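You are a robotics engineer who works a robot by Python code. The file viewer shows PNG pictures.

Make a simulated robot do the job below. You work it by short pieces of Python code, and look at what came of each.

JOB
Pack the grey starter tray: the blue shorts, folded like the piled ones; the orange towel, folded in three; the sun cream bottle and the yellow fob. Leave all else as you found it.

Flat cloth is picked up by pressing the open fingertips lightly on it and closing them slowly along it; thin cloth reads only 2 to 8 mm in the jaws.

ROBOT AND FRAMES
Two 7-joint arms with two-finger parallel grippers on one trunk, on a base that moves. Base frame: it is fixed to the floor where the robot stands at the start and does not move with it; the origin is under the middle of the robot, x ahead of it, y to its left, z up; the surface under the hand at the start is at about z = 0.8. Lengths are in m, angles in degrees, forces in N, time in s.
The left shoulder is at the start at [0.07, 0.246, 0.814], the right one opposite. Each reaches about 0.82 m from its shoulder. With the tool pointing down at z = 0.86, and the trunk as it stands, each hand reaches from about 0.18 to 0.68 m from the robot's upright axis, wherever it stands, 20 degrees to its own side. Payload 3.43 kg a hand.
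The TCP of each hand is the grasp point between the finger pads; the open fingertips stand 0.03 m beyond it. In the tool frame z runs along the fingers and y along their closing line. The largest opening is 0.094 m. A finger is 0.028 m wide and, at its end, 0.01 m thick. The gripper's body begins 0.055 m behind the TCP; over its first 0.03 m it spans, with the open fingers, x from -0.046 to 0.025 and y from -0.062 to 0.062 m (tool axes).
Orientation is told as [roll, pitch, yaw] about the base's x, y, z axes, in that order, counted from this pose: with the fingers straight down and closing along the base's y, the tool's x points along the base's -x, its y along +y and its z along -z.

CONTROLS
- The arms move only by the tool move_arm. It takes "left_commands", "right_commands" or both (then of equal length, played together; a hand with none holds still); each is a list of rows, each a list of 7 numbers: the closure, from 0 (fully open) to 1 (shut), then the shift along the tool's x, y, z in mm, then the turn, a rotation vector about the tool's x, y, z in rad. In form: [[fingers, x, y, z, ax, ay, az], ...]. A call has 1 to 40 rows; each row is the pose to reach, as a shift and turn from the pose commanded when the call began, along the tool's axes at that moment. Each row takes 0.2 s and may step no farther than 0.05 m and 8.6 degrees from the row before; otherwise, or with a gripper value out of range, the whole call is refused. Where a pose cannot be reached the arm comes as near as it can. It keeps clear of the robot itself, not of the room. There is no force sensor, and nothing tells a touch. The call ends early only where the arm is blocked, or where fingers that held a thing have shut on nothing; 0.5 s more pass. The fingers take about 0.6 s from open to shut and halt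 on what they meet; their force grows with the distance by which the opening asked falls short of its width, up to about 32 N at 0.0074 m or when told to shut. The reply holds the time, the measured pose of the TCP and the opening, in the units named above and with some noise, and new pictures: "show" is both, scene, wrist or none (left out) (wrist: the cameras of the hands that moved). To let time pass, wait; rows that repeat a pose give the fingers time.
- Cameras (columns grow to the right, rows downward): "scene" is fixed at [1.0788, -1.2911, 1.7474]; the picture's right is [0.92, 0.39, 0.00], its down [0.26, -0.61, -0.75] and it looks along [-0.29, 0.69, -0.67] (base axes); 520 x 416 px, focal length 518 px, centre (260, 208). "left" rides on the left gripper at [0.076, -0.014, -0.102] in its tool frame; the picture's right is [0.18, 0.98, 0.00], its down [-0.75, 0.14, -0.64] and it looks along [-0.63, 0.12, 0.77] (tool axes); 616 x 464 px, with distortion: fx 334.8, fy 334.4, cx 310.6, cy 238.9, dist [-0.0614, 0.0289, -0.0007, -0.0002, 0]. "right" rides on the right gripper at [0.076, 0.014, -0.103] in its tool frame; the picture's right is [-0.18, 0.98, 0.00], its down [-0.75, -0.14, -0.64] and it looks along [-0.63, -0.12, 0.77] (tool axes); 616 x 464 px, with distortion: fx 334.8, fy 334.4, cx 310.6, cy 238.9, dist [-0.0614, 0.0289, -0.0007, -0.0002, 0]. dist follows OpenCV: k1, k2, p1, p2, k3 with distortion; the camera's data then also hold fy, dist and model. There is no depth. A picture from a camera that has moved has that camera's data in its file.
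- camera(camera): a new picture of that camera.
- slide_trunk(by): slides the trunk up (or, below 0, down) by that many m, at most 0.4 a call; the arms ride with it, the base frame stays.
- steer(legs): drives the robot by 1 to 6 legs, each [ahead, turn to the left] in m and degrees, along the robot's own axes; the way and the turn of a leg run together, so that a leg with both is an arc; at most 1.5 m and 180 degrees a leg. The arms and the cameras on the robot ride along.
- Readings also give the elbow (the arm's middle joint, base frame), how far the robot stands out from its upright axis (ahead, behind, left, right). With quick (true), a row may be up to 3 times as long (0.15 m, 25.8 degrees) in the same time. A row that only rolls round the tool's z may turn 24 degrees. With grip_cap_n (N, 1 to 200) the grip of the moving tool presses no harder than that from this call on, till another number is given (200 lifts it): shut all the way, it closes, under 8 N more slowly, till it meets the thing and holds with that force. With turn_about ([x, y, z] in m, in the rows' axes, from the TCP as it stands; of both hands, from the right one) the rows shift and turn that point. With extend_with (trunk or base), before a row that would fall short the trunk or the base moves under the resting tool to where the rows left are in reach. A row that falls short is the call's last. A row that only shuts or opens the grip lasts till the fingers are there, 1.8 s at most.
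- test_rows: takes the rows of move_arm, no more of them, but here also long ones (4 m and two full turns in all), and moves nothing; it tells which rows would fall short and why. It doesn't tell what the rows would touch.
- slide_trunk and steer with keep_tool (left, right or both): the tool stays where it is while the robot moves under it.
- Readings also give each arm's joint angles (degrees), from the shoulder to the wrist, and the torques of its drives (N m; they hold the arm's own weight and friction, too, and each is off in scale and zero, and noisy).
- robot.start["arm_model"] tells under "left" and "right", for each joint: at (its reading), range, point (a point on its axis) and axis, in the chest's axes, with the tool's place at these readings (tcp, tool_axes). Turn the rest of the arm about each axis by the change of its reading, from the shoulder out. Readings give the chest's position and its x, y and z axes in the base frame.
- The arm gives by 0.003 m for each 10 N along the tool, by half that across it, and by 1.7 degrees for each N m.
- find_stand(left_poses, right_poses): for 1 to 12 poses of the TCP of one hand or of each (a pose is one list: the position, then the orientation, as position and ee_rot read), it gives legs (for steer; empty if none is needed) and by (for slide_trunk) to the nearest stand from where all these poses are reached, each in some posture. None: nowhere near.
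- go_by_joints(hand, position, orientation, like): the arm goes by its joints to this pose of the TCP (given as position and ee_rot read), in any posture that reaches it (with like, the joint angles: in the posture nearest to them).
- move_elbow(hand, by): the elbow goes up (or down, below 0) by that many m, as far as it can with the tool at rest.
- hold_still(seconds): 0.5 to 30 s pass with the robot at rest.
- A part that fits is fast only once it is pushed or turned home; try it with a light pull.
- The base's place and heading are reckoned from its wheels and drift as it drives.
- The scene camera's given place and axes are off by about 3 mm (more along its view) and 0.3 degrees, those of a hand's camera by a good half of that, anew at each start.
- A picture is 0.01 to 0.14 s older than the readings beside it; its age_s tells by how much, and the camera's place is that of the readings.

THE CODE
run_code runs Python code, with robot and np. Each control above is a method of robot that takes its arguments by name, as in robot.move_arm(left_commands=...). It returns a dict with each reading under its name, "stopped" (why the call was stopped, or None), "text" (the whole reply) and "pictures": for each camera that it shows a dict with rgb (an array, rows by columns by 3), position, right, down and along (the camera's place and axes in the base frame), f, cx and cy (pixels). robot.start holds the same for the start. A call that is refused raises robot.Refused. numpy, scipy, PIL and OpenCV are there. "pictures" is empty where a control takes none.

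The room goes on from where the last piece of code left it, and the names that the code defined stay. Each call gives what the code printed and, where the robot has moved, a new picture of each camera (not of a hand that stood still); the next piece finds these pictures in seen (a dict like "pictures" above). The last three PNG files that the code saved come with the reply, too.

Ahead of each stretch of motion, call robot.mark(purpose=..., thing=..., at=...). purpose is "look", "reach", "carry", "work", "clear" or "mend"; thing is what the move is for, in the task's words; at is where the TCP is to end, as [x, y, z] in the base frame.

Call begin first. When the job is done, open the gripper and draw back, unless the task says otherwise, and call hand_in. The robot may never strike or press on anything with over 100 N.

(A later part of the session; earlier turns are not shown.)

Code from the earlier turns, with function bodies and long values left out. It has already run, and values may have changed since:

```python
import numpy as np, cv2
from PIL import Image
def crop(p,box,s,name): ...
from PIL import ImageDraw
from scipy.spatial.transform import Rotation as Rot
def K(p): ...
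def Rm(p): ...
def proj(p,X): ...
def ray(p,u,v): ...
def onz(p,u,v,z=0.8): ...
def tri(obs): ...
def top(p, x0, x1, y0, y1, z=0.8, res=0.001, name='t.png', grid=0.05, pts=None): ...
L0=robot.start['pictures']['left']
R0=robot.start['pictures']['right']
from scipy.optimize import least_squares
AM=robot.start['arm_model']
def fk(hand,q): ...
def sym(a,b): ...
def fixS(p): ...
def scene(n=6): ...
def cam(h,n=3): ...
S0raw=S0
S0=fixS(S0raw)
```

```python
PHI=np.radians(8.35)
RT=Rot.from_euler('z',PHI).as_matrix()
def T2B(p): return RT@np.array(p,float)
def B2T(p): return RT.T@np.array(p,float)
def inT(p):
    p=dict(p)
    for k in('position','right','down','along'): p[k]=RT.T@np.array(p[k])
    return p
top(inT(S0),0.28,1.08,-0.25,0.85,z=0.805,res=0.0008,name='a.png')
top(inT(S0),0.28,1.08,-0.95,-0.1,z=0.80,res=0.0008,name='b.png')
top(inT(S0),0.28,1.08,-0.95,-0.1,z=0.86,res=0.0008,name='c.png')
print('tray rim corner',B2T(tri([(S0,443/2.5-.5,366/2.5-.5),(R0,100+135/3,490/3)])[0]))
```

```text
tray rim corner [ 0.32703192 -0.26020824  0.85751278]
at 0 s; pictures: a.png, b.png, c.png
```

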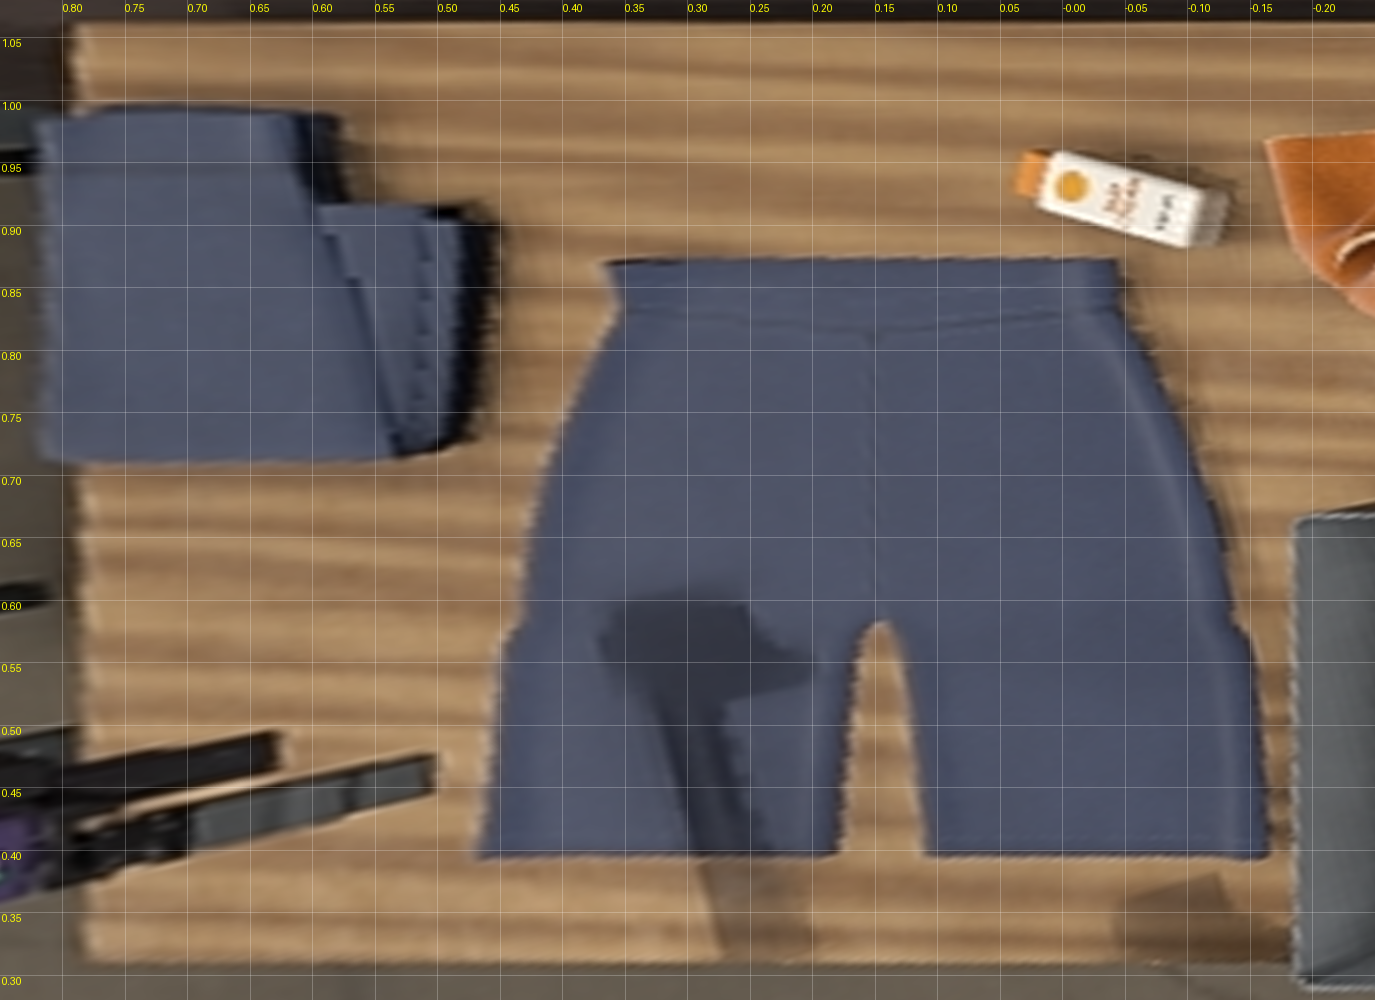

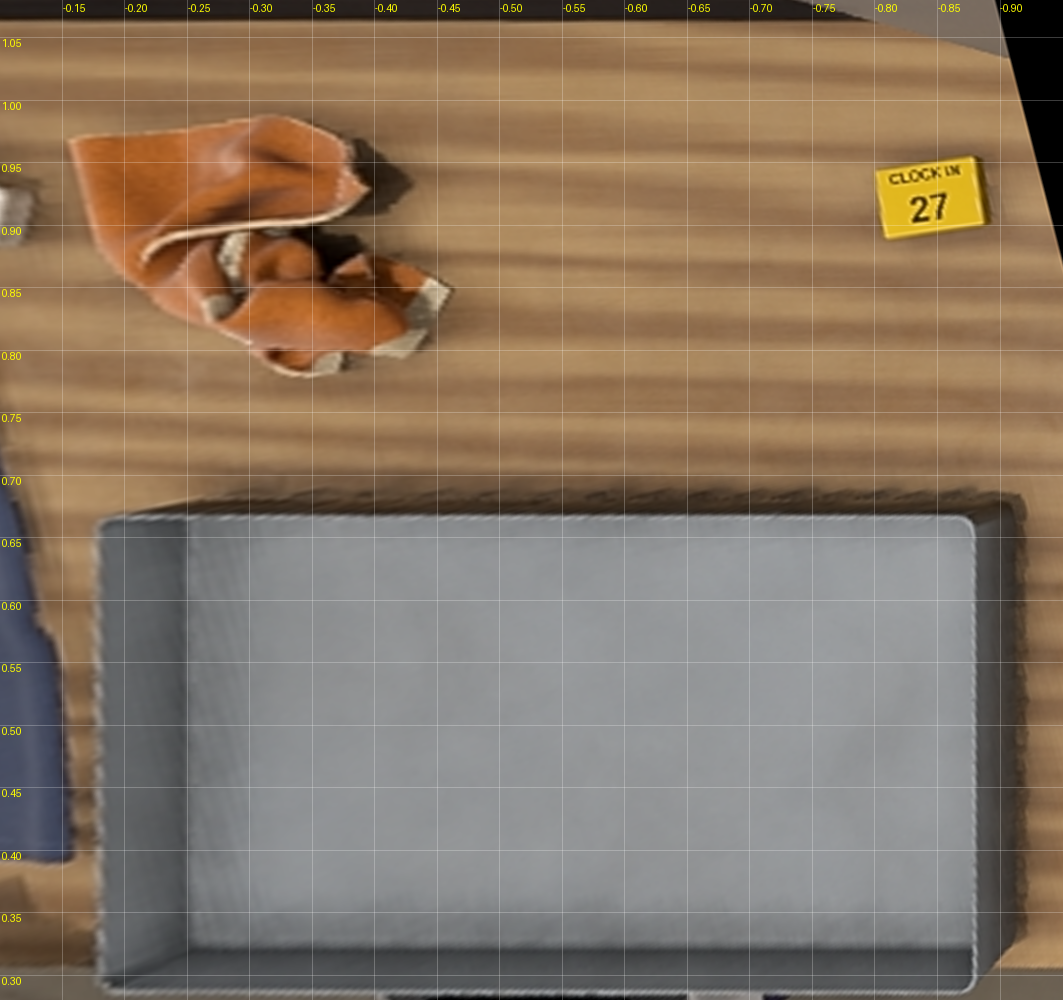

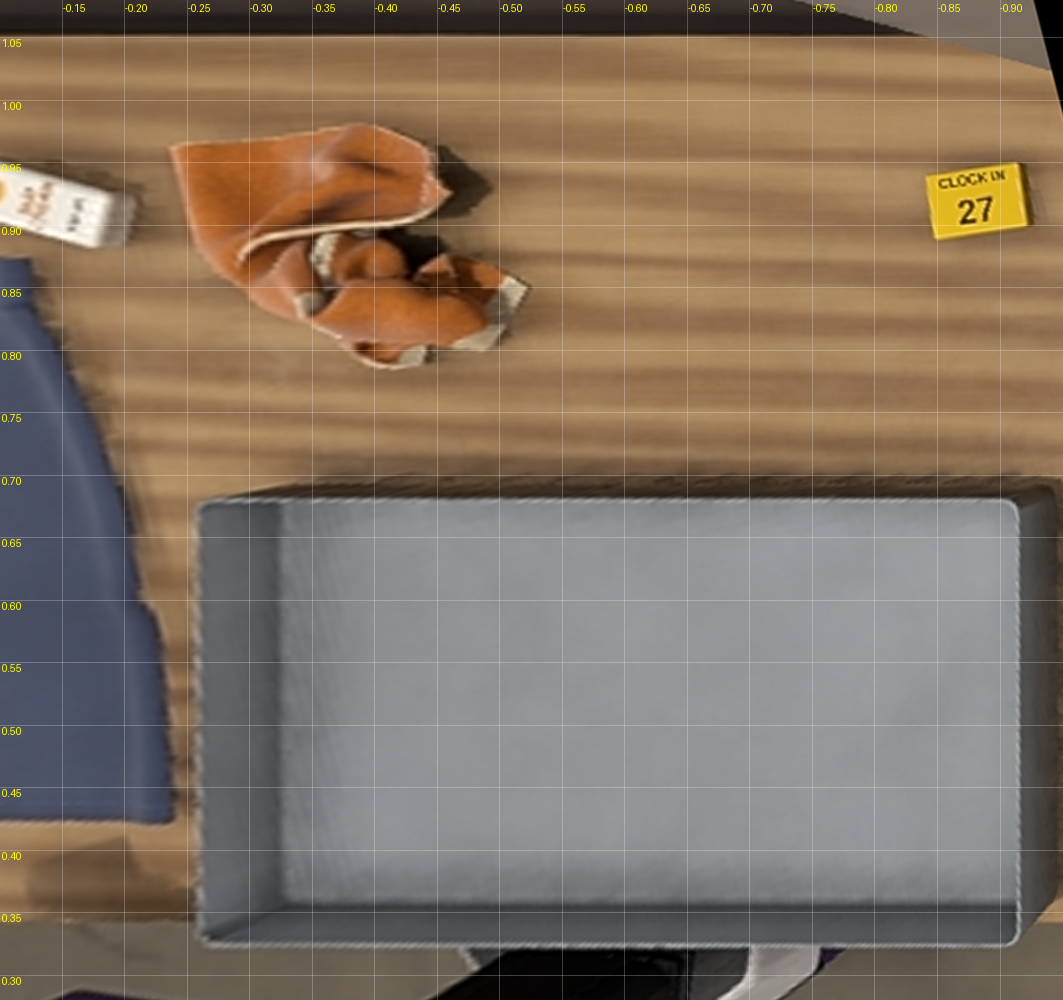

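```python
print('pile top corner',tri([(S0,300+332/8-.5,20+328/8-.5),(L0,416+585/5,180+390/5)]))
def rod(a,t):
    x,y,z=a; c=np.cos(t); s=np.sin(t); C=1-c
    return np.array([[c+x*x*C,x*y*C-z*s,x*z*C+y*s],[y*x*C+z*s,c+y*y*C,y*z*C-x*s],[z*x*C-y*s,z*y*C+x*s,c+z*z*C]])
MM={h:dict(p=np.array(AM[h]['point']),a=np.array(AM[h]['axis'])/np.linalg.norm(AM[h]['axis'],axis=1)[:,None],at=np.radians(AM[h]['at']),
           rng=np.radians(AM[h]['range']),tcp=np.array(AM[h]['tcp']),R=np.array(AM[h]['tool_axes']).T) for h in AM}
def FK(h,q):
    m=MM[h]; R=np.eye(3); t=np.zeros(3); pts=np.zeros((7,3)); axs=np.zeros((7,3))
    for i in range(7):
        p=m['p'][i]; pts[i]=R@p+t; axs[i]=R@m['a'][i]
        Ri=rod(m['a'][i],q[i]-m['at'][i]); t=R@(p-Ri@p)+t; R=R@Ri
    return R@m['tcp']+t,R@m['R'],pts,axs
for e in (2,10,20,40,60,90,120,144):
    q=MM['left']['at'].copy(); q[3]=np.radians(e); _,_,pts,_=FK('left',q); print(e,np.linalg.norm(pts[5]-pts[1]).round(3),end='; ')
print()
R0T=np.diag([-1.,1,-1])
def ori(roll=0,pitch=0,yaw=0): return Rot.from_euler('xyz',[roll,pitch,yaw],degrees=True).as_matrix()@R0T
def segd(a,b,c,d,n=8):
    s=np.linspace(0,1,n)[:,None]; P=a+(b-a)*s; e=d-c; t=np.clip(((P-c)@e)/(e@e),0,1)[:,None]
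    return np.linalg.norm(P-(c+e*t),axis=1).min()
import itertools
res=[]
for opt in 'AB':
  for u0 in np.arange(0.10,0.31,0.02):
    for v0 in np.arange(-0.1,0.45,0.025):
      for th in range(-50,51,10):
        c,s=np.cos(np.radians(th)),np.sin(np.radians(th)); zc=1.06
        SL=np.array([u0+.07*c-.246*s,v0+.07*s+.246*c,zc]); SR=np.array([u0+.07*c+.246*s,v0+.07*s-.246*c,zc])
        Sf,Sn=(SL,SR) if opt=='A' else (SR,SL)
        zf=ori(0,-35,0)[:,2]
        df=[np.linalg.norm(np.array(p)-0.19*zf-Sf) for p in([.835,-.035,.825],[.835,.333,.84])]
        dn=[np.linalg.norm(np.array(p)+[0,0,.19]-Sn) for p in([.43,-.15,.83],[.43,.448,.84])]
        # clearance of near hand path from the chest front
        vs=np.linspace(-.15,.448,13); X=(.43-u0)*c+(vs-v0)*s; Y=-(.43-u0)*s+(vs-v0)*c
        cl=np.min(np.hypot(np.maximum(X-.11,0),np.maximum(abs(Y)-.30,0)))
        if cl>0.13: res.append((max(df+dn),opt,round(u0,2),round(v0,3),th,np.round(df,2),np.round(dn,2),round(cl,2)))
res.sort(key=lambda r:r[0])
for r in res[:14]: print(r)
```

```text
pile top corner (array([0.64090437, 0.58390693, 0.82677921]), [array([-0.3,  0.5]), array([1.1, 1.7])])
2 0.625; 10 0.627; 20 0.625; 40 0.607; 60 0.571; 90 0.484; 120 0.365; 144 0.253; 
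(np.float64(0.6213984229139949), 'A', np.float64(0.18), np.float64(0.1), 0, array([0.61, 0.48]), array([0.18, 0.62]), np.float64(0.14))
(np.float64(0.6238717816987718), 'B', np.float64(0.18), np.float64(0.2), 0, array([0.48, 0.61]), array([0.62, 0.18]), np.float64(0.14))
(np.float64(0.6276574282971586), 'B', np.float64(0.18), np.float64(0.175), 0, array([0.48, 0.63]), array([0.6 , 0.18]), np.float64(0.14))
(np.float64(0.6299333298056231), 'B', np.float64(0.16), np.float64(0.2), 0, array([0.5 , 0.63]), array([0.63, 0.2 ]), np.float64(0.16))
(np.float64(0.6304724416878881), 'A', np.float64(0.16), np.float64(0.1), 0, array([0.63, 0.5 ]), array([0.2 , 0.63]), np.float64(0.16))
(np.float64(0.6306581329406253), 'A', np.float64(0.18), np.float64(0.125), 0, array([0.63, 0.48]), array([0.19, 0.6 ]), np.float64(0.14))
(np.float64(0.6323160464833686), 'B', np.float64(0.14), np.float64(0.15), 10, array([0.48, 0.63]), array([0.62, 0.27]), np.float64(0.13))
(np.float64(0.6353234178960566), 'A', np.float64(0.14), np.float64(0.15), -10, array([0.64, 0.48]), array([0.27, 0.61]), np.float64(0.13))
(np.float64(0.642957748518777), 'B', np.float64(0.16), np.float64(0.175), 0, array([0.5 , 0.64]), array([0.61, 0.2 ]), np.float64(0.16))
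(np.float64(0.6434753184575668), 'B', np.float64(0.14), np.float64(0.2), 0, array([0.52, 0.64]), array([0.64, 0.22]), np.float64(0.18))
(np.float64(0.6440332656754639), 'B', np.float64(0.18), np.float64(0.15), 0, array([0.49, 0.64]), array([0.58, 0.19]), np.float64(0.14))
(np.float64(0.6440832578547723), 'A', np.float64(0.12), np.float64(0.125), -10, array([0.63, 0.5 ]), array([0.29, 0.64]), np.float64(0.15))
(np.float64(0.6453378959893802), 'A', np.float64(0.18), np.float64(0.075), 0, array([0.6 , 0.48]), array([0.19, 0.65]), np.float64(0.14))
(np.float64(0.645887373872479), 'A', np.float64(0.16), np.float64(0.125), 0, array([0.65, 0.5 ]), array([0.21, 0.6 ]), np.float64(0.16))
at 0 s; pictures: none, as the robot has not moved
```

```python
ST=dict(robot.start); CMD={}; G={'left':0.,'right':0.}
def pose_of(r,h): return B2T(r[h+'_position']), RT.T@ori(*r[h+'_ee_rot'])
def sync(r=None,hs=('left','right')):
    global ST
    if r is not None: ST=r
    for h in hs: CMD[h]=pose_of(ST,h)
sync()
def stand(r=None):
    r=r or ST; x,y,t=r['robot x, y, heading']; p=B2T([x,y,0]); return np.array([p[0],p[1],t-np.degrees(PHI),r['chest position'][2]])
def row(h,p,R,g):
    p0,R0_=CMD[h]; return [float(g)]+(R0_.T@(np.array(p)-p0)*1000).tolist()+Rot.from_matrix(R0_.T@R).as_rotvec().tolist()
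def virt(p,R,vs):
    s=stand(); Rr=Rot.from_euler('z',s[2]-vs[2],degrees=True).as_matrix()
    return Rr@(np.array(p)-[vs[0],vs[1],vs[3]])+[s[0],s[1],s[3]], Rr@R
def test(L=None,R=None,vs=None):
    kw={}
    for h,W in(('left',L),('right',R)):
        if W: kw[h+'_commands']=[row(h,*(virt(w[0],w[1],vs) if vs is not None else w[:2]),G[h]) for w in W]
    return robot.test_rows(**kw)
print(stand())
vs=(0.15,0.10,0,1.12)
L=[([.45,.15,1.0],ori()),([.45,-.15,.93],ori()),([.45,-.15,.83],ori()),([.45,0,.95],ori()),([.45,.15,1.03],ori())]
R=[([.75,-.1,1.0],ori(0,-25)),([.82,-.04,.9],ori(0,-30)),([.82,-.04,.83],ori(0,-30)),([.82,.05,.9],ori(0,-30)),([.82,.15,.96],ori(0,-30))]
r=test(L,R,vs); print(r)
# does the test know about the other arm?
r=test([([.45,0.05,1.0],ori())],[([.45,0.05,1.0],ori())]); print(r['text'])
```

```text
[ 1.24808102e-03  9.28597744e-04 -8.15000000e+00  8.13800000e-01]
{'stopped': None, 'text': "left hand would fall short: row 2, 3 (row 2: the arm would meet the robot's body; short by 0.029 m and 0.0 degrees; another posture of the arm reaches the last pose; with extend_with the robot looks for a place from which the rows are in reach)", 'left hand would fall short': "row 2, 3 (row 2: the arm would meet the robot's body; short by 0.029 m and 0.0 degrees; another posture of the arm reaches the last pose; with extend_with the robot looks for a place from which the rows are in reach)", 'pictures': {}}
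right hand would fall short: row 1 (row 1: joint 2, 6 at its end (1 is at the shoulder); short by 0.016 m and 1.0 degrees; the last pose is in reach with the trunk moved by 0.15 m; with extend_with the robot looks for a place from which the rows are in reach)
at 0 s; pictures: scene
```

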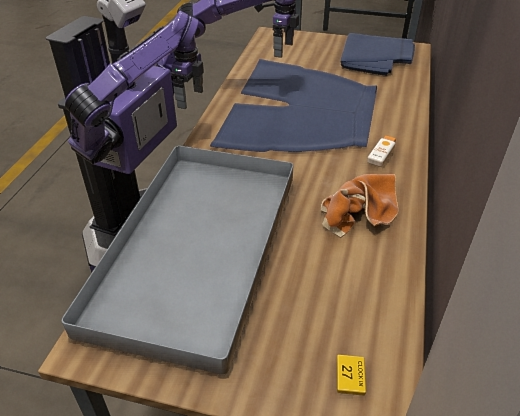

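```python
def toC(p,R,vs):
    Rr=Rot.from_euler('z',-vs[2],degrees=True).as_matrix(); return Rr@(np.array(p)-[vs[0],vs[1],vs[3]]),Rr@R
def IK(h,p,R,q0,elb=None,it=60):
    m=MM[h]; q=np.array(q0,float); lo=m['rng'][:,0]+.04; hi=m['rng'][:,1]-.04; lo[3]=np.radians(14)
    for k in range(it):
        P,Rq,pts,ax=FK(h,q); E=R@Rq.T
        e=np.r_[p-P,0.2*Rot.from_matrix(E).as_rotvec()]
        J=np.vstack([np.cross(ax,P-pts).T,0.2*ax.T])
        if elb is not None and k<it-12:
            Je=np.cross(ax,pts[3]-pts).T; Je[:,3:]=0
            J=np.vstack([J,0.1*Je]); e=np.r_[e,0.1*(elb-pts[3])]
        elif np.linalg.norm(e)<1e-5: break
        free=np.ones(7,bool)
        for _ in range(3):
            Jf=J*free; dq=np.linalg.solve(Jf.T@Jf+1e-4*np.eye(7),Jf.T@e)
            bad=((q<=lo+1e-9)&(dq<0))|((q>=hi-1e-9)&(dq>0))
            if not bad.any(): break
            free&=~bad
        dq*=min(1,0.3/max(1e-9,abs(dq).max())); q=np.clip(q+dq,lo,hi)
    P,Rq,pts,ax=FK(h,q)
    return q,np.linalg.norm(p-P)+0.2*np.linalg.norm(Rot.from_matrix(R@Rq.T).as_rotvec())
def caps(h,q):
    P,R,pts,ax=FK(h,q); z=R[:,2]; c=P+R@[.076,0,-.102]
    return [(pts[1],pts[3],.05),(pts[3],pts[5],.045),(pts[5],P-.06*z,.05),(P-.13*z,c,.025)]
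def armclear(ql,qr): return min(segd(a,b,c,d,12)-r1-r2 for a,b,r1 in caps('left',ql) for c,d,r2 in caps('right',qr))
def bodyclear(h,q):
    o=1
    for a,b,r in caps(h,q)[1:]:
        P=a+(b-a)*np.linspace(0,1,8)[:,None]
        d=np.maximum(np.maximum(np.array([-.07,-.165,-.17])-P,P-np.array([.11,.165,.065])),0); o=min(o,np.linalg.norm(d,axis=1).min()-r)
    return o
def evalst(vs,PL,PR,ql=None,qr=None):
    pl,Rl=toC(*PL,vs); pr,Rr=toC(*PR,vs)
    ql,el=IK('left',pl,Rl,MM['left']['at'] if ql is None else ql,elb=np.array([.25,.42,.1]),it=40)
    qr,er=IK('right',pr,Rr,MM['right']['at'] if qr is None else qr,elb=np.array([.25,-.42,.1]),it=40)
    return dict(el=round(el,3),er=round(er,3),arm=round(armclear(ql,qr),3),bl=round(bodyclear('left',ql),3),br=round(bodyclear('right',qr),3),ql=np.degrees(ql).round(),qr=np.degrees(qr).round())
for vs in [(0.15,0,0,1.12),(0.15,0,0,1.22),(0.18,0,0,1.2),(0.18,-0.05,0,1.2),(0.18,-0.05,5,1.2),(0.18,-0.1,10,1.2),(0.18,-0.1,10,1.1),(0.17,-0.15,20,1.15),(0.19,-0.2,25,1.15)]:
    print(vs,evalst(vs,([.445,-.14,.83],ori()),([.825,-.03,.833],ori(0,-25))))
```

```text
(0.15, 0, 0, 1.12) {'el': np.float64(0.0), 'er': np.float64(0.0), 'arm': np.float64(0.044), 'bl': np.float64(0.085), 'br': np.float64(0.217), 'ql': array([ 97., -10.,  69.,  97., -62., -80., 128.]), 'qr': array([ 93.,   4.,  61.,  56., -76., -62.,  75.])}
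(0.15, 0, 0, 1.22) {'el': np.float64(0.0), 'er': np.float64(0.0), 'arm': np.float64(0.056), 'bl': np.float64(0.136), 'br': np.float64(0.199), 'ql': array([ 85., -14.,  61.,  88., -75., -73., 125.]), 'qr': array([ 80.,  -3.,  56.,  40., -79., -52.,  69.])}
(0.18, 0, 0, 1.2) {'el': np.float64(0.0), 'er': np.float64(0.0), 'arm': np.float64(0.087), 'bl': np.float64(0.101), 'br': np.float64(0.215), 'ql': array([ 87., -14.,  62.,  94., -75., -75., 132.]), 'qr': array([ 87.,   4.,  56.,  58., -86., -54.,  82.])}
(0.18, -0.05, 0, 1.2) {'el': np.float64(0.0), 'er': np.float64(0.0), 'arm': np.float64(0.081), 'bl': np.float64(0.101), 'br': np.float64(0.199), 'ql': array([ 89.,  -6.,  61., 105., -79., -74., 134.]), 'qr': array([ 83.,  -5.,  58.,  48., -83., -57.,  81.])}
(0.18, -0.05, 5, 1.2) {'el': np.float64(0.0), 'er': np.float64(0.0), 'arm': np.float64(0.104), 'bl': np.float64(0.096), 'br': np.float64(0.215), 'ql': array([ 88., -10.,  62., 101., -78., -75., 130.]), 'qr': array([ 87.,   4.,  56.,  58., -86., -57.,  88.])}
(0.18, -0.1, 10, 1.2) {'el': np.float64(0.0), 'er': np.float64(0.0), 'arm': np.float64(0.118), 'bl': np.float64(0.094), 'br': np.float64(0.214), 'ql': array([ 88.,  -5.,  61., 107., -80., -74., 126.]), 'qr': array([ 86.,   3.,  56.,  57., -86., -59.,  93.])}
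(0.18, -0.1, 10, 1.1) {'el': np.float64(0.0), 'er': np.float64(0.0), 'arm': np.float64(0.096), 'bl': np.float64(0.044), 'br': np.float64(0.224), 'ql': array([101.,  -2.,  71., 115., -65., -80., 127.]), 'qr': array([ 97.,   9.,  62.,  68., -79., -69.,  95.])}
(0.17, -0.15, 20, 1.15) {'el': np.float64(0.0), 'er': np.float64(0.0), 'arm': np.float64(0.129), 'bl': np.float64(0.069), 'br': np.float64(0.231), 'ql': array([ 95.,  -3.,  65., 111., -73., -77., 115.]), 'qr': array([ 94.,  13.,  56.,  66., -82., -65., 100.])}
(0.19, -0.2, 25, 1.15) {'el': np.float64(0.0), 'er': np.float64(0.0), 'arm': np.float64(0.155), 'bl': np.float64(0.066), 'br': np.float64(0.232), 'ql': array([ 96.,   2.,  64., 118., -75., -76., 112.]), 'qr': array([ 95.,  13.,  56.,  68., -82., -68., 107.])}
at 0 s; pictures: none, as the robot has not moved
```

```python
# lower column: two vertical edges, symmetric about y=0
def vert(a,b):
    def f(x): return np.r_[proj(S0,[x[0],x[1],x[2]])[0]-a, proj(S0,[x[0],-x[1],x[3]])[0]-b]
    r=least_squares(f,[0,0.1,0.4,0.4]); return r.x.round(3)
print('column',vert(np.array([30+432/4,750/4]),np.array([30+337/4,800/4])))
VC=0.149
def foldpose(a,u,r0,r1,tip0,tip1,pitch,roll,bulge=0.6):
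    # a: 0..180 flap angle; path between a triangle and a circle; returns TCP pose from the fingertip point
    t=np.radians(a); r=r0+(r1-r0)*a/180
    k=(1-bulge)/(abs(np.cos(t))+abs(np.sin(t)))+bulge
    k*=1-0.04*np.sin(t)
    tip=np.array([u,VC-r*k*np.cos(t),tip0+(tip1-tip0)*a/180+r*k*np.sin(t)])
    R=ori(roll,pitch,0); return tip-0.03*R[:,2],R
def PLf(a): return foldpose(a,.455,.28,.28,.80,.815,0,np.interp(a,[0,90,180],[0,0,-35]))
def PRf(a): return foldpose(a,.825,.168,.168,.803,.815,np.interp(a,[0,90,180],[-25,-35,-25]),np.interp(a,[0,90,180],[0,10,-20]))
print(ori(-35)[:,2])
def runchk(vs,As):
    ql=qr=None
    for a in As:
        e=evalst(vs,PLf(a),PRf(a),ql,qr); ql,qr=np.radians(e['ql']),np.radians(e['qr'])
        print(vs,a,*[f'{k}={v}' for k,v in e.items()])
runchk((0.17,0.03,0,1.14),[0,30,60,75,90])
runchk((0.217,0.046,38,1.14),[90,120,150,180])
```

```text
column [-0.049  0.078  0.347  0.401]
[ 0.         -0.57357644 -0.81915204]
(0.17, 0.03, 0, 1.14) 0 el=0.0 er=0.0 arm=0.064 bl=0.081 br=0.227 ql=[ 94. -15.  68.  92. -64. -79. 129.] qr=[ 95.  10.  58.  69. -84. -59.  84.]
(0.17, 0.03, 0, 1.14) 30 el=0.0 er=0.0 arm=0.072 bl=0.074 br=0.225 ql=[110.   2.  79. 112. -49. -87. 131.] qr=[100.  11.  64.  74. -83. -63.  87.]
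(0.17, 0.03, 0, 1.14) 60 el=0.0 er=0.0 arm=0.103 bl=0.074 br=0.215 ql=[118.  23.  87. 125. -34. -98. 130.] qr=[102.   6.  69.  72. -82. -66.  89.]
(0.17, 0.03, 0, 1.14) 75 el=0.0 er=0.0 arm=0.118 bl=0.074 br=0.208 ql=[ 119.   35.   91.  131.  -26. -107.  129.] qr=[103.   2.  71.  68. -82. -67.  89.]
(0.17, 0.03, 0, 1.14) 90 el=0.0 er=0.0 arm=0.133 bl=0.074 br=0.2 ql=[ 117.   50.   98.  135.  -16. -120.  130.] qr=[103.  -4.  73.  62. -82. -67.  89.]
(0.217, 0.046, 38, 1.14) 90 el=0.0 er=0.0 arm=0.149 bl=0.056 br=0.236 ql=[ 123.    9.   95.  114.  -23. -105.  100.] qr=[141.  55.  34. 123. -91. -72. 124.]
(0.217, 0.046, 38, 1.14) 120 el=0.0 er=0.0 arm=0.164 bl=0.147 br=0.251 ql=[118.  36.  81. 124. -31. -91.  72.] qr=[117.  38.  54. 104. -80. -88. 130.]
(0.217, 0.046, 38, 1.14) 150 el=0.0 er=0.0 arm=0.185 bl=0.22 br=0.24 ql=[124.  45.  52. 118. -30. -72.  34.] qr=[104.  21.  59.  79. -70. -96. 129.]
(0.217, 0.046, 38, 1.14) 180 el=0.0 er=0.0 arm=0.201 bl=0.265 br=0.21 ql=[114.  38.  33.  98. -10. -63.  -7.] qr=[  88.   -0.   59.   42.  -63. -102.  119.]
at 0 s; pictures: none, as the robot has not moved
```

```python
vs=(0.17,0.03,0,1.14)
def ahead(h,vs):
    p,R=CMD[h]; s=stand(); Rr=Rot.from_euler('z',vs[2]-s[2],degrees=True).as_matrix()
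    q=Rr@(p-[s[0],s[1],0])+[vs[0],vs[1],0]; return q,Rr@R
L=[ahead('left',vs),([.66,.40,1.0],ori(0,0,55)),([.5,.15,1.0],ori()),([.455,-.13,.90],ori())]+[PLf(a) for a in(0,30,60,90)]
R=[ahead('right',vs),([.6,-.1,1.0],ori(0,-10)),([.75,-.1,1.0],ori(0,-25)),([.80,-.02,.9],ori(0,-25))]+[PRf(a) for a in(0,30,60,90)]
print(test(L,R,vs)['text'])
vs=(0.217,0.046,38,1.14)
L=[ahead('left',vs)]+[PLf(a) for a in(90,120,150,180)]
R=[ahead('right',vs)]+[PRf(a) for a in(90,120,150,180)]
print(test(L,R,vs)['text'])
```

```text
every row is in reach
every row is in reach
at 0 s; pictures: scene
```

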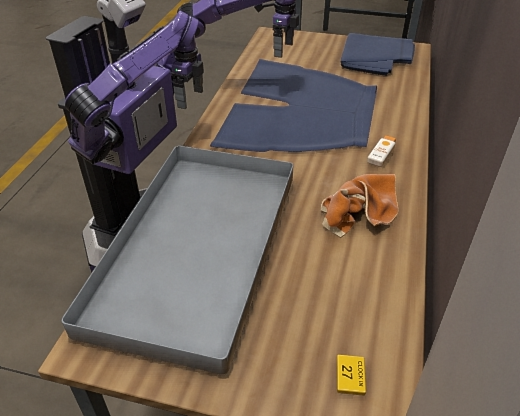

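```python
from scipy.interpolate import PchipInterpolator
from scipy.spatial.transform import Slerp
def rep(r):
    global ST; ST=r
    print('t',r['clock'],'stopped',r['stopped'],'stand',stand(r).round(3))
    for h in('left','right'):
        p,R=pose_of(r,h)
        print(' ',h,p.round(4),Rot.from_matrix(R@R0T).as_euler('xyz',degrees=True).round(1),'err',((p-CMD[h][0])*1000).round(1),'w',r[h+'_gripper_width'],'q',np.round(r[h+'_joint angles']).tolist(),'elb',B2T(r[h+'_elbow']).round(2))
    for k in r:
        if 'short' in k or 'note' in k or 'block' in k: print(k,r[k])
def plan(L=None,R=None,step=0.04,ang=7.5,ease=True,minrows=1):
    W={h:[(CMD[h][0],CMD[h][1],G[h])]+[(np.array(w[0],float),w[1],w[2] if len(w)>2 else None) for w in ws] for h,ws in(('left',L),('right',R)) if ws}
    for h in W:
        for i in range(1,len(W[h])):
            if W[h][i][2] is None: W[h][i]=(W[h][i][0],W[h][i][1],W[h][i-1][2])
    n=len(next(iter(W.values()))); assert all(len(w)==n for w in W.values())
    d=[max(max(np.linalg.norm(w[i+1][0]-w[i][0])/step,np.degrees(Rot.from_matrix(w[i][1].T@w[i+1][1]).magnitude())/ang,abs(w[i+1][2]-w[i][2])/0.34,0.2) for w in W.values()) for i in range(n-1)]
    t=np.r_[0,np.cumsum(d)]; N=max(minrows,int(np.ceil(t[-1]+(1.5 if ease and t[-1]>2 else 0))))
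    while True:
        if ease and N>3:
            wts=np.ones(N); wts[0]=wts[-1]=0.45; wts[1]=wts[-2]=0.85
        else: wts=np.ones(N)
        s=np.minimum(np.cumsum(wts)/wts.sum()*t[-1],t[-1]); out={}; ok=True
        for h,w in W.items():
            P=PchipInterpolator(t,np.array([x[0] for x in w]))(s); Rs=Slerp(t,Rot.from_matrix([x[1] for x in w]))(s).as_matrix(); g=np.interp(s,t,[x[2] for x in w])
            out[h]=list(zip(P,Rs,g)); PP=np.vstack([w[0][0],P]); RR=Rot.from_matrix(np.concatenate([[w[0][1]],Rs]))
            if np.linalg.norm(np.diff(PP,axis=0),axis=1).max()>0.049 or np.degrees((RR[:-1].inv()*RR[1:]).magnitude()).max()>8.4: ok=False
        if ok: return out
        N+=1
def play(out,show=None,quiet=False,**kw):
    n=len(next(iter(out.values())))
    for i in range(0,n,40):
        a={h+'_commands':[row(h,*w) for w in out[h][i:i+40]] for h in out}
        if show: a['show']=show
        r=robot.move_arm(**a,**kw)
        for h in out: w=out[h][i:i+40][-1]; CMD[h]=(np.array(w[0]),w[1]); G[h]=w[2]
        bad=r['stopped'] or any('short' in k for k in r)
        if bad: print(r['text']); break
    global ST; ST=r
    if not quiet or bad: rep(r)
    if bad: sync(r); raise RuntimeError('stopped')
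    return r
def dry(out):
    n=len(next(iter(out.values()))); idx=sorted(set(np.linspace(0,n-1,min(n,40)).round().astype(int)))
    t=robot.test_rows(**{h+'_commands':[row(h,*out[h][i]) for i in idx] for h in out})['text']
    q={h:np.radians(ST[h+'_joint angles']) for h in CMD}; vs=stand(); cl=[]
    for i in idx:
        for h in out:
            el=FK(h,q[h])[2][3]; q[h],_=IK(h,*toC(out[h][i][0],out[h][i][1],vs),q[h],it=15)
        cl.append(armclear(q['left'],q['right']))
    print(n,'rows;',t,'; arm clearance',round(min(cl),3),'at',idx[int(np.argmin(cl))]); return t.startswith('every row')
def go(L=None,R=None,step=0.04,ang=7.5,ease=True,minrows=1,show=None,quiet=False,check=True,**kw):
    o=plan(L,R,step,ang,ease,minrows)
    if check and not dry(o): raise RuntimeError('not in reach')
    return play(o,show,quiet,**kw)
def mark(purpose,thing,at): robot.mark(purpose=purpose,thing=thing,at=[round(float(x),3) for x in T2B(at)])
def base(fn,**kw):
    r=fn(**kw); sync(r); rep(r); return r
mark('reach','blue shorts',[.455,-.14,.83])
r=base(robot.slide_trunk,by=0.326,keep_tool='both')
if not r['stopped']: r=base(robot.steer,legs=[[0.0875,31.6],[0.0875,-23.5]])
print(r['text'])
```

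```text
t 1.2 stopped None stand [ 1.00e-03  1.00e-03 -8.15e+00  8.52e-01]
  left [0.5447 0.2188 0.9997] [ 0.   0.  -8.4] err [0. 0. 0.] w 0.0939 q [156.0, -18.0, -37.0, 67.0, 73.0, -127.0, 20.0] elb [0.23 0.14 1.1 ]
  right [ 0.3329 -0.134   0.9761] [-0.  -0.1 -8.4] err [0. 0. 0.] w 0.0939 q [147.0, 32.0, 80.0, 99.0, 8.0, -130.0, 116.0] elb [ 0.16 -0.4   1.07]
t 12.2 stopped stopped in leg 2: the robot was blocked; the commanded pose is now the measured one stand [0.162 0.028 2.65  0.851]
  left [0.6591 0.3457 0.9996] [0.  0.  2.4] err [0. 0. 0.] w 0.0939 q [159.0, -13.0, -28.0, 67.0, 64.0, -123.0, 23.0] elb [0.35 0.23 1.11]
  right [ 0.517  -0.0404  0.9764] [0.  0.  2.5] err [0. 0. 0.] w 0.0939 q [147.0, 32.0, 80.0, 99.0, 8.0, -130.0, 116.0] elb [ 0.4  -0.34  1.07]
clock: 12.2
left_position: [0.6019, 0.4377, 0.9996]
left_ee_rot: [0.0, 0.0, 10.7]
left_gripper_width: 0.0939
left_joint angles: [159.1, -12.8, -28.1, 66.7, 63.6, -123.2, 23.0]
left_joint torques: [13.64, 0.71, -3.28, -5.62, -0.05, -0.03, -0.01]
left_elbow: [0.316, 0.281, 1.109]
right_position: [0.5174, 0.0351, 0.9764]
right_ee_rot: [0.0, 0.0, 10.8]
right_gripper_width: 0.0939
right_joint angles: [147.1, 32.2, 80.1, 99.2, 7.8, -129.7, 115.7]
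right_joint torques: [10.36, 0.48, 5.49, -5.8, -0.01, 0.02, -0.07]
right_elbow: [0.441, -0.277, 1.067]
trunk travel left (down, up): [-0.431, 0.409]
robot x, y, heading: [0.1562, 0.0516, 11.0]
stands out: [0.56, 0.27, 0.36, 0.44]
chest position: [0.1593, 0.0525, 0.8513]
chest axes: [[0.9824, 0.1867, -0.0002], [-0.1867, 0.9824, 0.0001], [0.0002, 0.0, 1.0]]
stopped in leg 2: the robot was blocked; the commanded pose is now the measured one
at 12 s; pictures: scene, right, left
```

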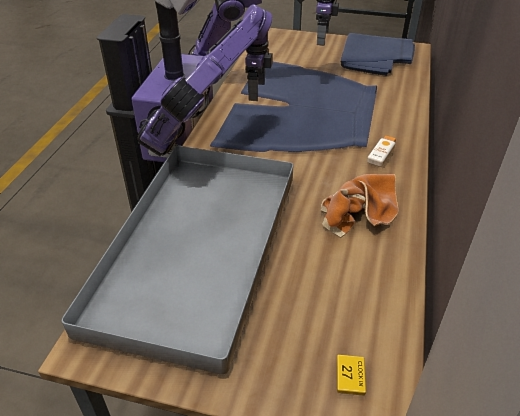

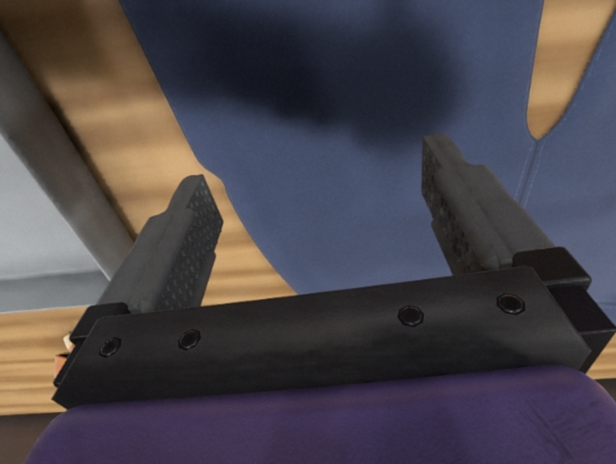

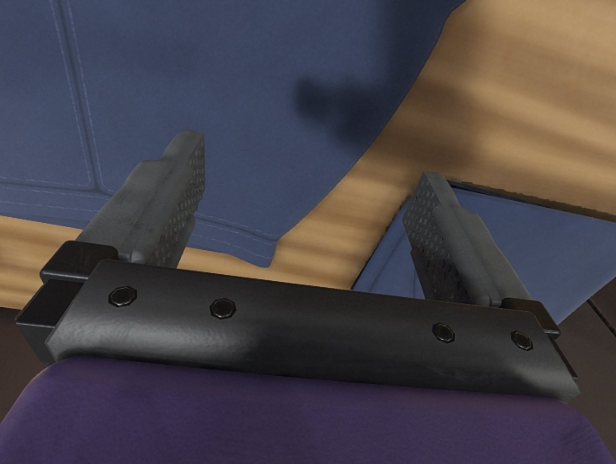

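```python
S1=scene(); L1=cam('left'); R1=cam('right')
crop(S1,(90,60,270,240),6,'a.png')
d=np.abs(S1['rgb'].astype(int)-S0['rgb'].astype(int)).sum(2); Image.fromarray(np.clip(d*3,0,255).astype(np.uint8)).resize((1040,832)).save('b.png')
top(inT(L1),0.55,1.08,0.0,0.85,z=0.805,res=0.0007,name='c.png')
```

```text
at 12 s; pictures: a.png, b.png, c.png
```

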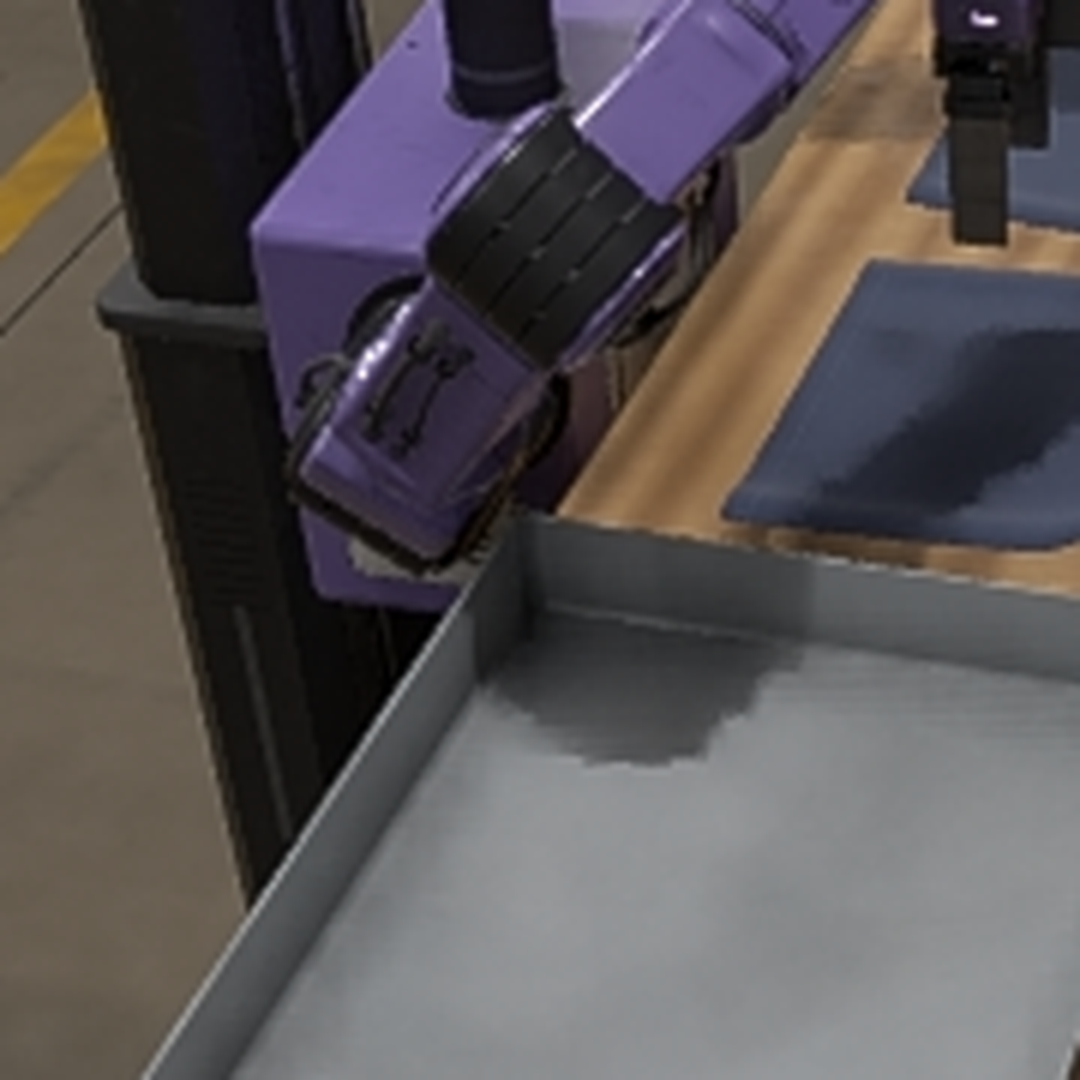

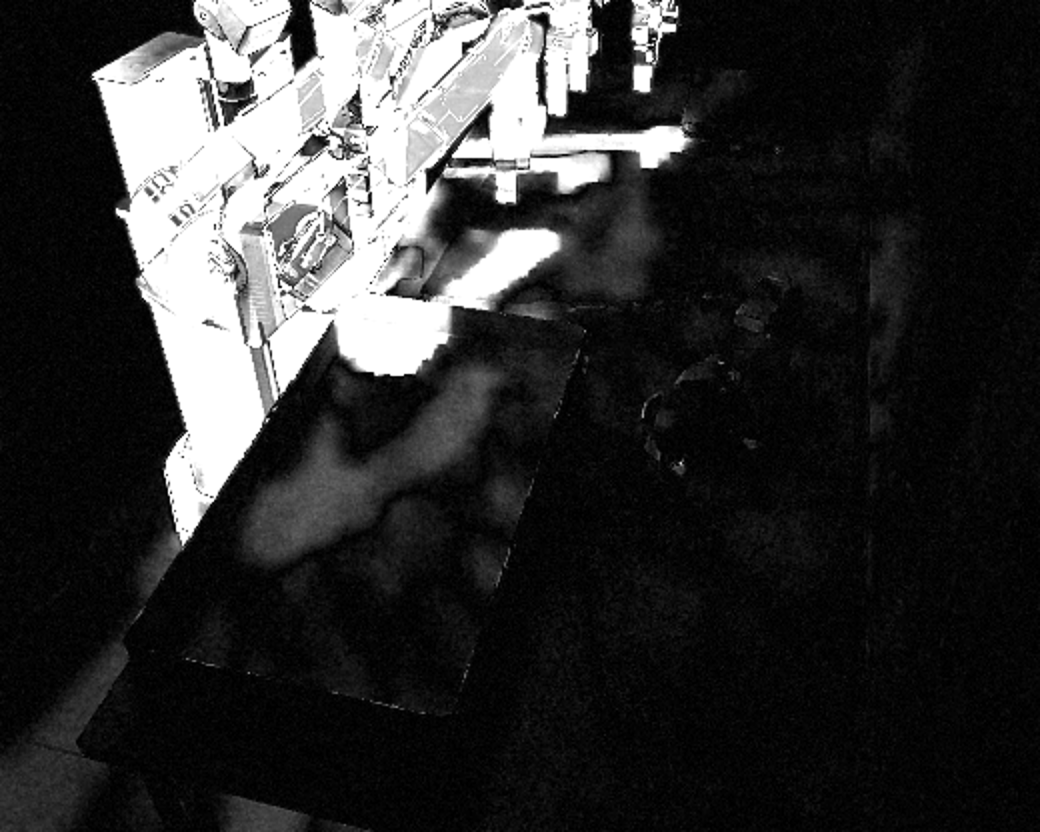

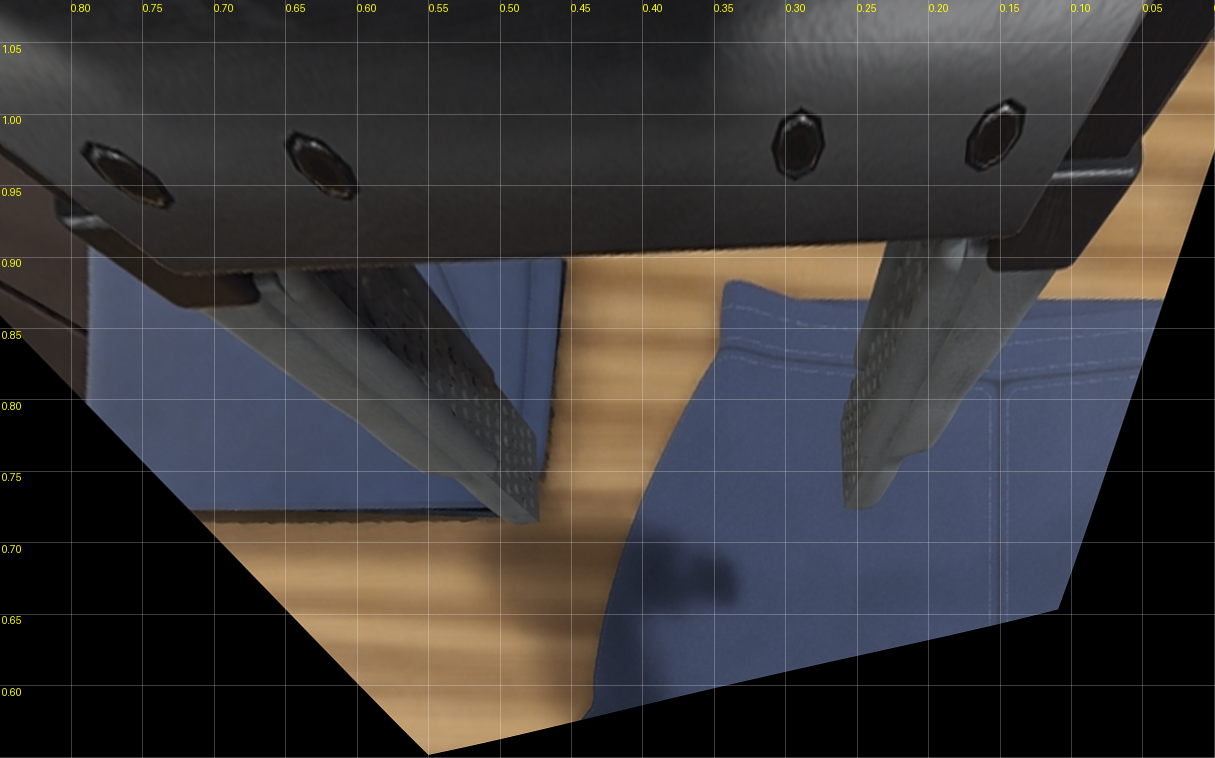

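```python
mark('mend','blue shorts',[.517,-.04,1.265])
r=base(robot.slide_trunk,by=0.29); print(r['text'].splitlines()[-3:])
```

```text
t 16.2 stopped None stand [0.162 0.028 2.65  1.141]
  left [0.659  0.3457 1.2888] [0.  0.  2.4] err [0. 0. 0.] w 0.0939 q [159.0, -13.0, -28.0, 67.0, 64.0, -123.0, 23.0] elb [0.35 0.23 1.4 ]
  right [ 0.5173 -0.0407  1.2654] [0.  0.  2.5] err [0. 0. 0.] w 0.0939 q [147.0, 32.0, 80.0, 99.0, 8.0, -130.0, 116.0] elb [ 0.4  -0.34  1.36]
['stands out: [0.56, 0.27, 0.36, 0.44]', 'chest position: [0.1593, 0.0525, 1.1409]', 'chest axes: [[0.9824, 0.1867, -0.0002], [-0.1867, 0.9824, 0.0001], [0.0002, -0.0001, 1.0]]']
at 16 s; pictures: scene, right, left
```

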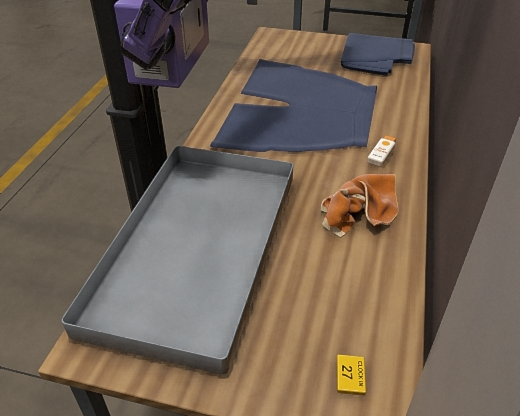

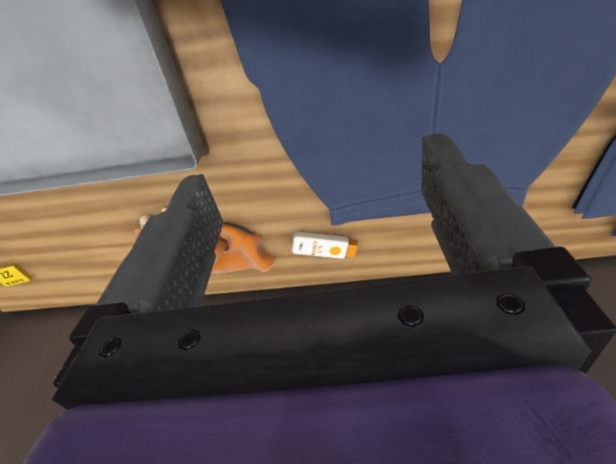

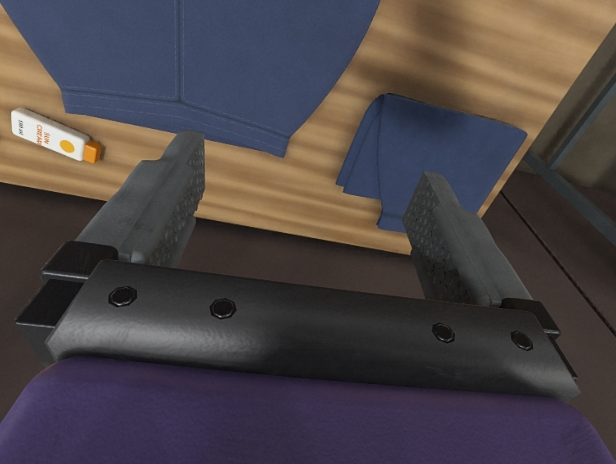

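```python
S2=scene(); L2=cam('left',5); R2=cam('right',5)
top(inT(L2),0.65,1.08,0.38,0.85,z=0.815,res=0.0005,name='a.png')
top(inT(R2),0.40,1.08,-0.5,0.6,z=0.80,res=0.0008,name='b.png')
crop(L2,(320,70,540,250),5,'c.png')
def planez(p,q,box,zs=np.arange(0.788,0.815,0.001),res=0.001):
    sc=[]
    for z in zs:
        a=np.array(top(inT(p),*box,z=z,res=res,name=None,grid=0).convert('L'),float); b=np.array(top(inT(q),*box,z=z,res=res,name=None,grid=0).convert('L'),float)
        f=lambda x: cv2.GaussianBlur(x,(0,0),2)-cv2.GaussianBlur(x,(0,0),12)
        a,b=f(a),f(b); sc.append((a*b).sum()/np.sqrt((a*a).sum()*(b*b).sum()))
    i=int(np.argmax(sc)); return round(zs[i],4),round(sc[i],3)
print(planez(L0,R2,(0.55,0.62,0.125,0.175)))
print(planez(R1,R2,(0.50,0.60,-0.24,-0.16)))
print(planez(L1,L2,(0.60,0.70,0.47,0.6)))
print(planez(L1,L2,(0.78,0.89,0.37,0.44)))
print(planez(L1,L2,(0.70,0.85,0.1,0.19)))
```

```text
(np.float64(0.801), np.float64(0.945))
(np.float64(0.788), np.float64(0.716))
(np.float64(0.805), np.float64(0.818))
(np.float64(0.8), np.float64(0.987))
(np.float64(0.801), np.float64(0.686))
at 16 s; pictures: a.png, b.png, c.png
```

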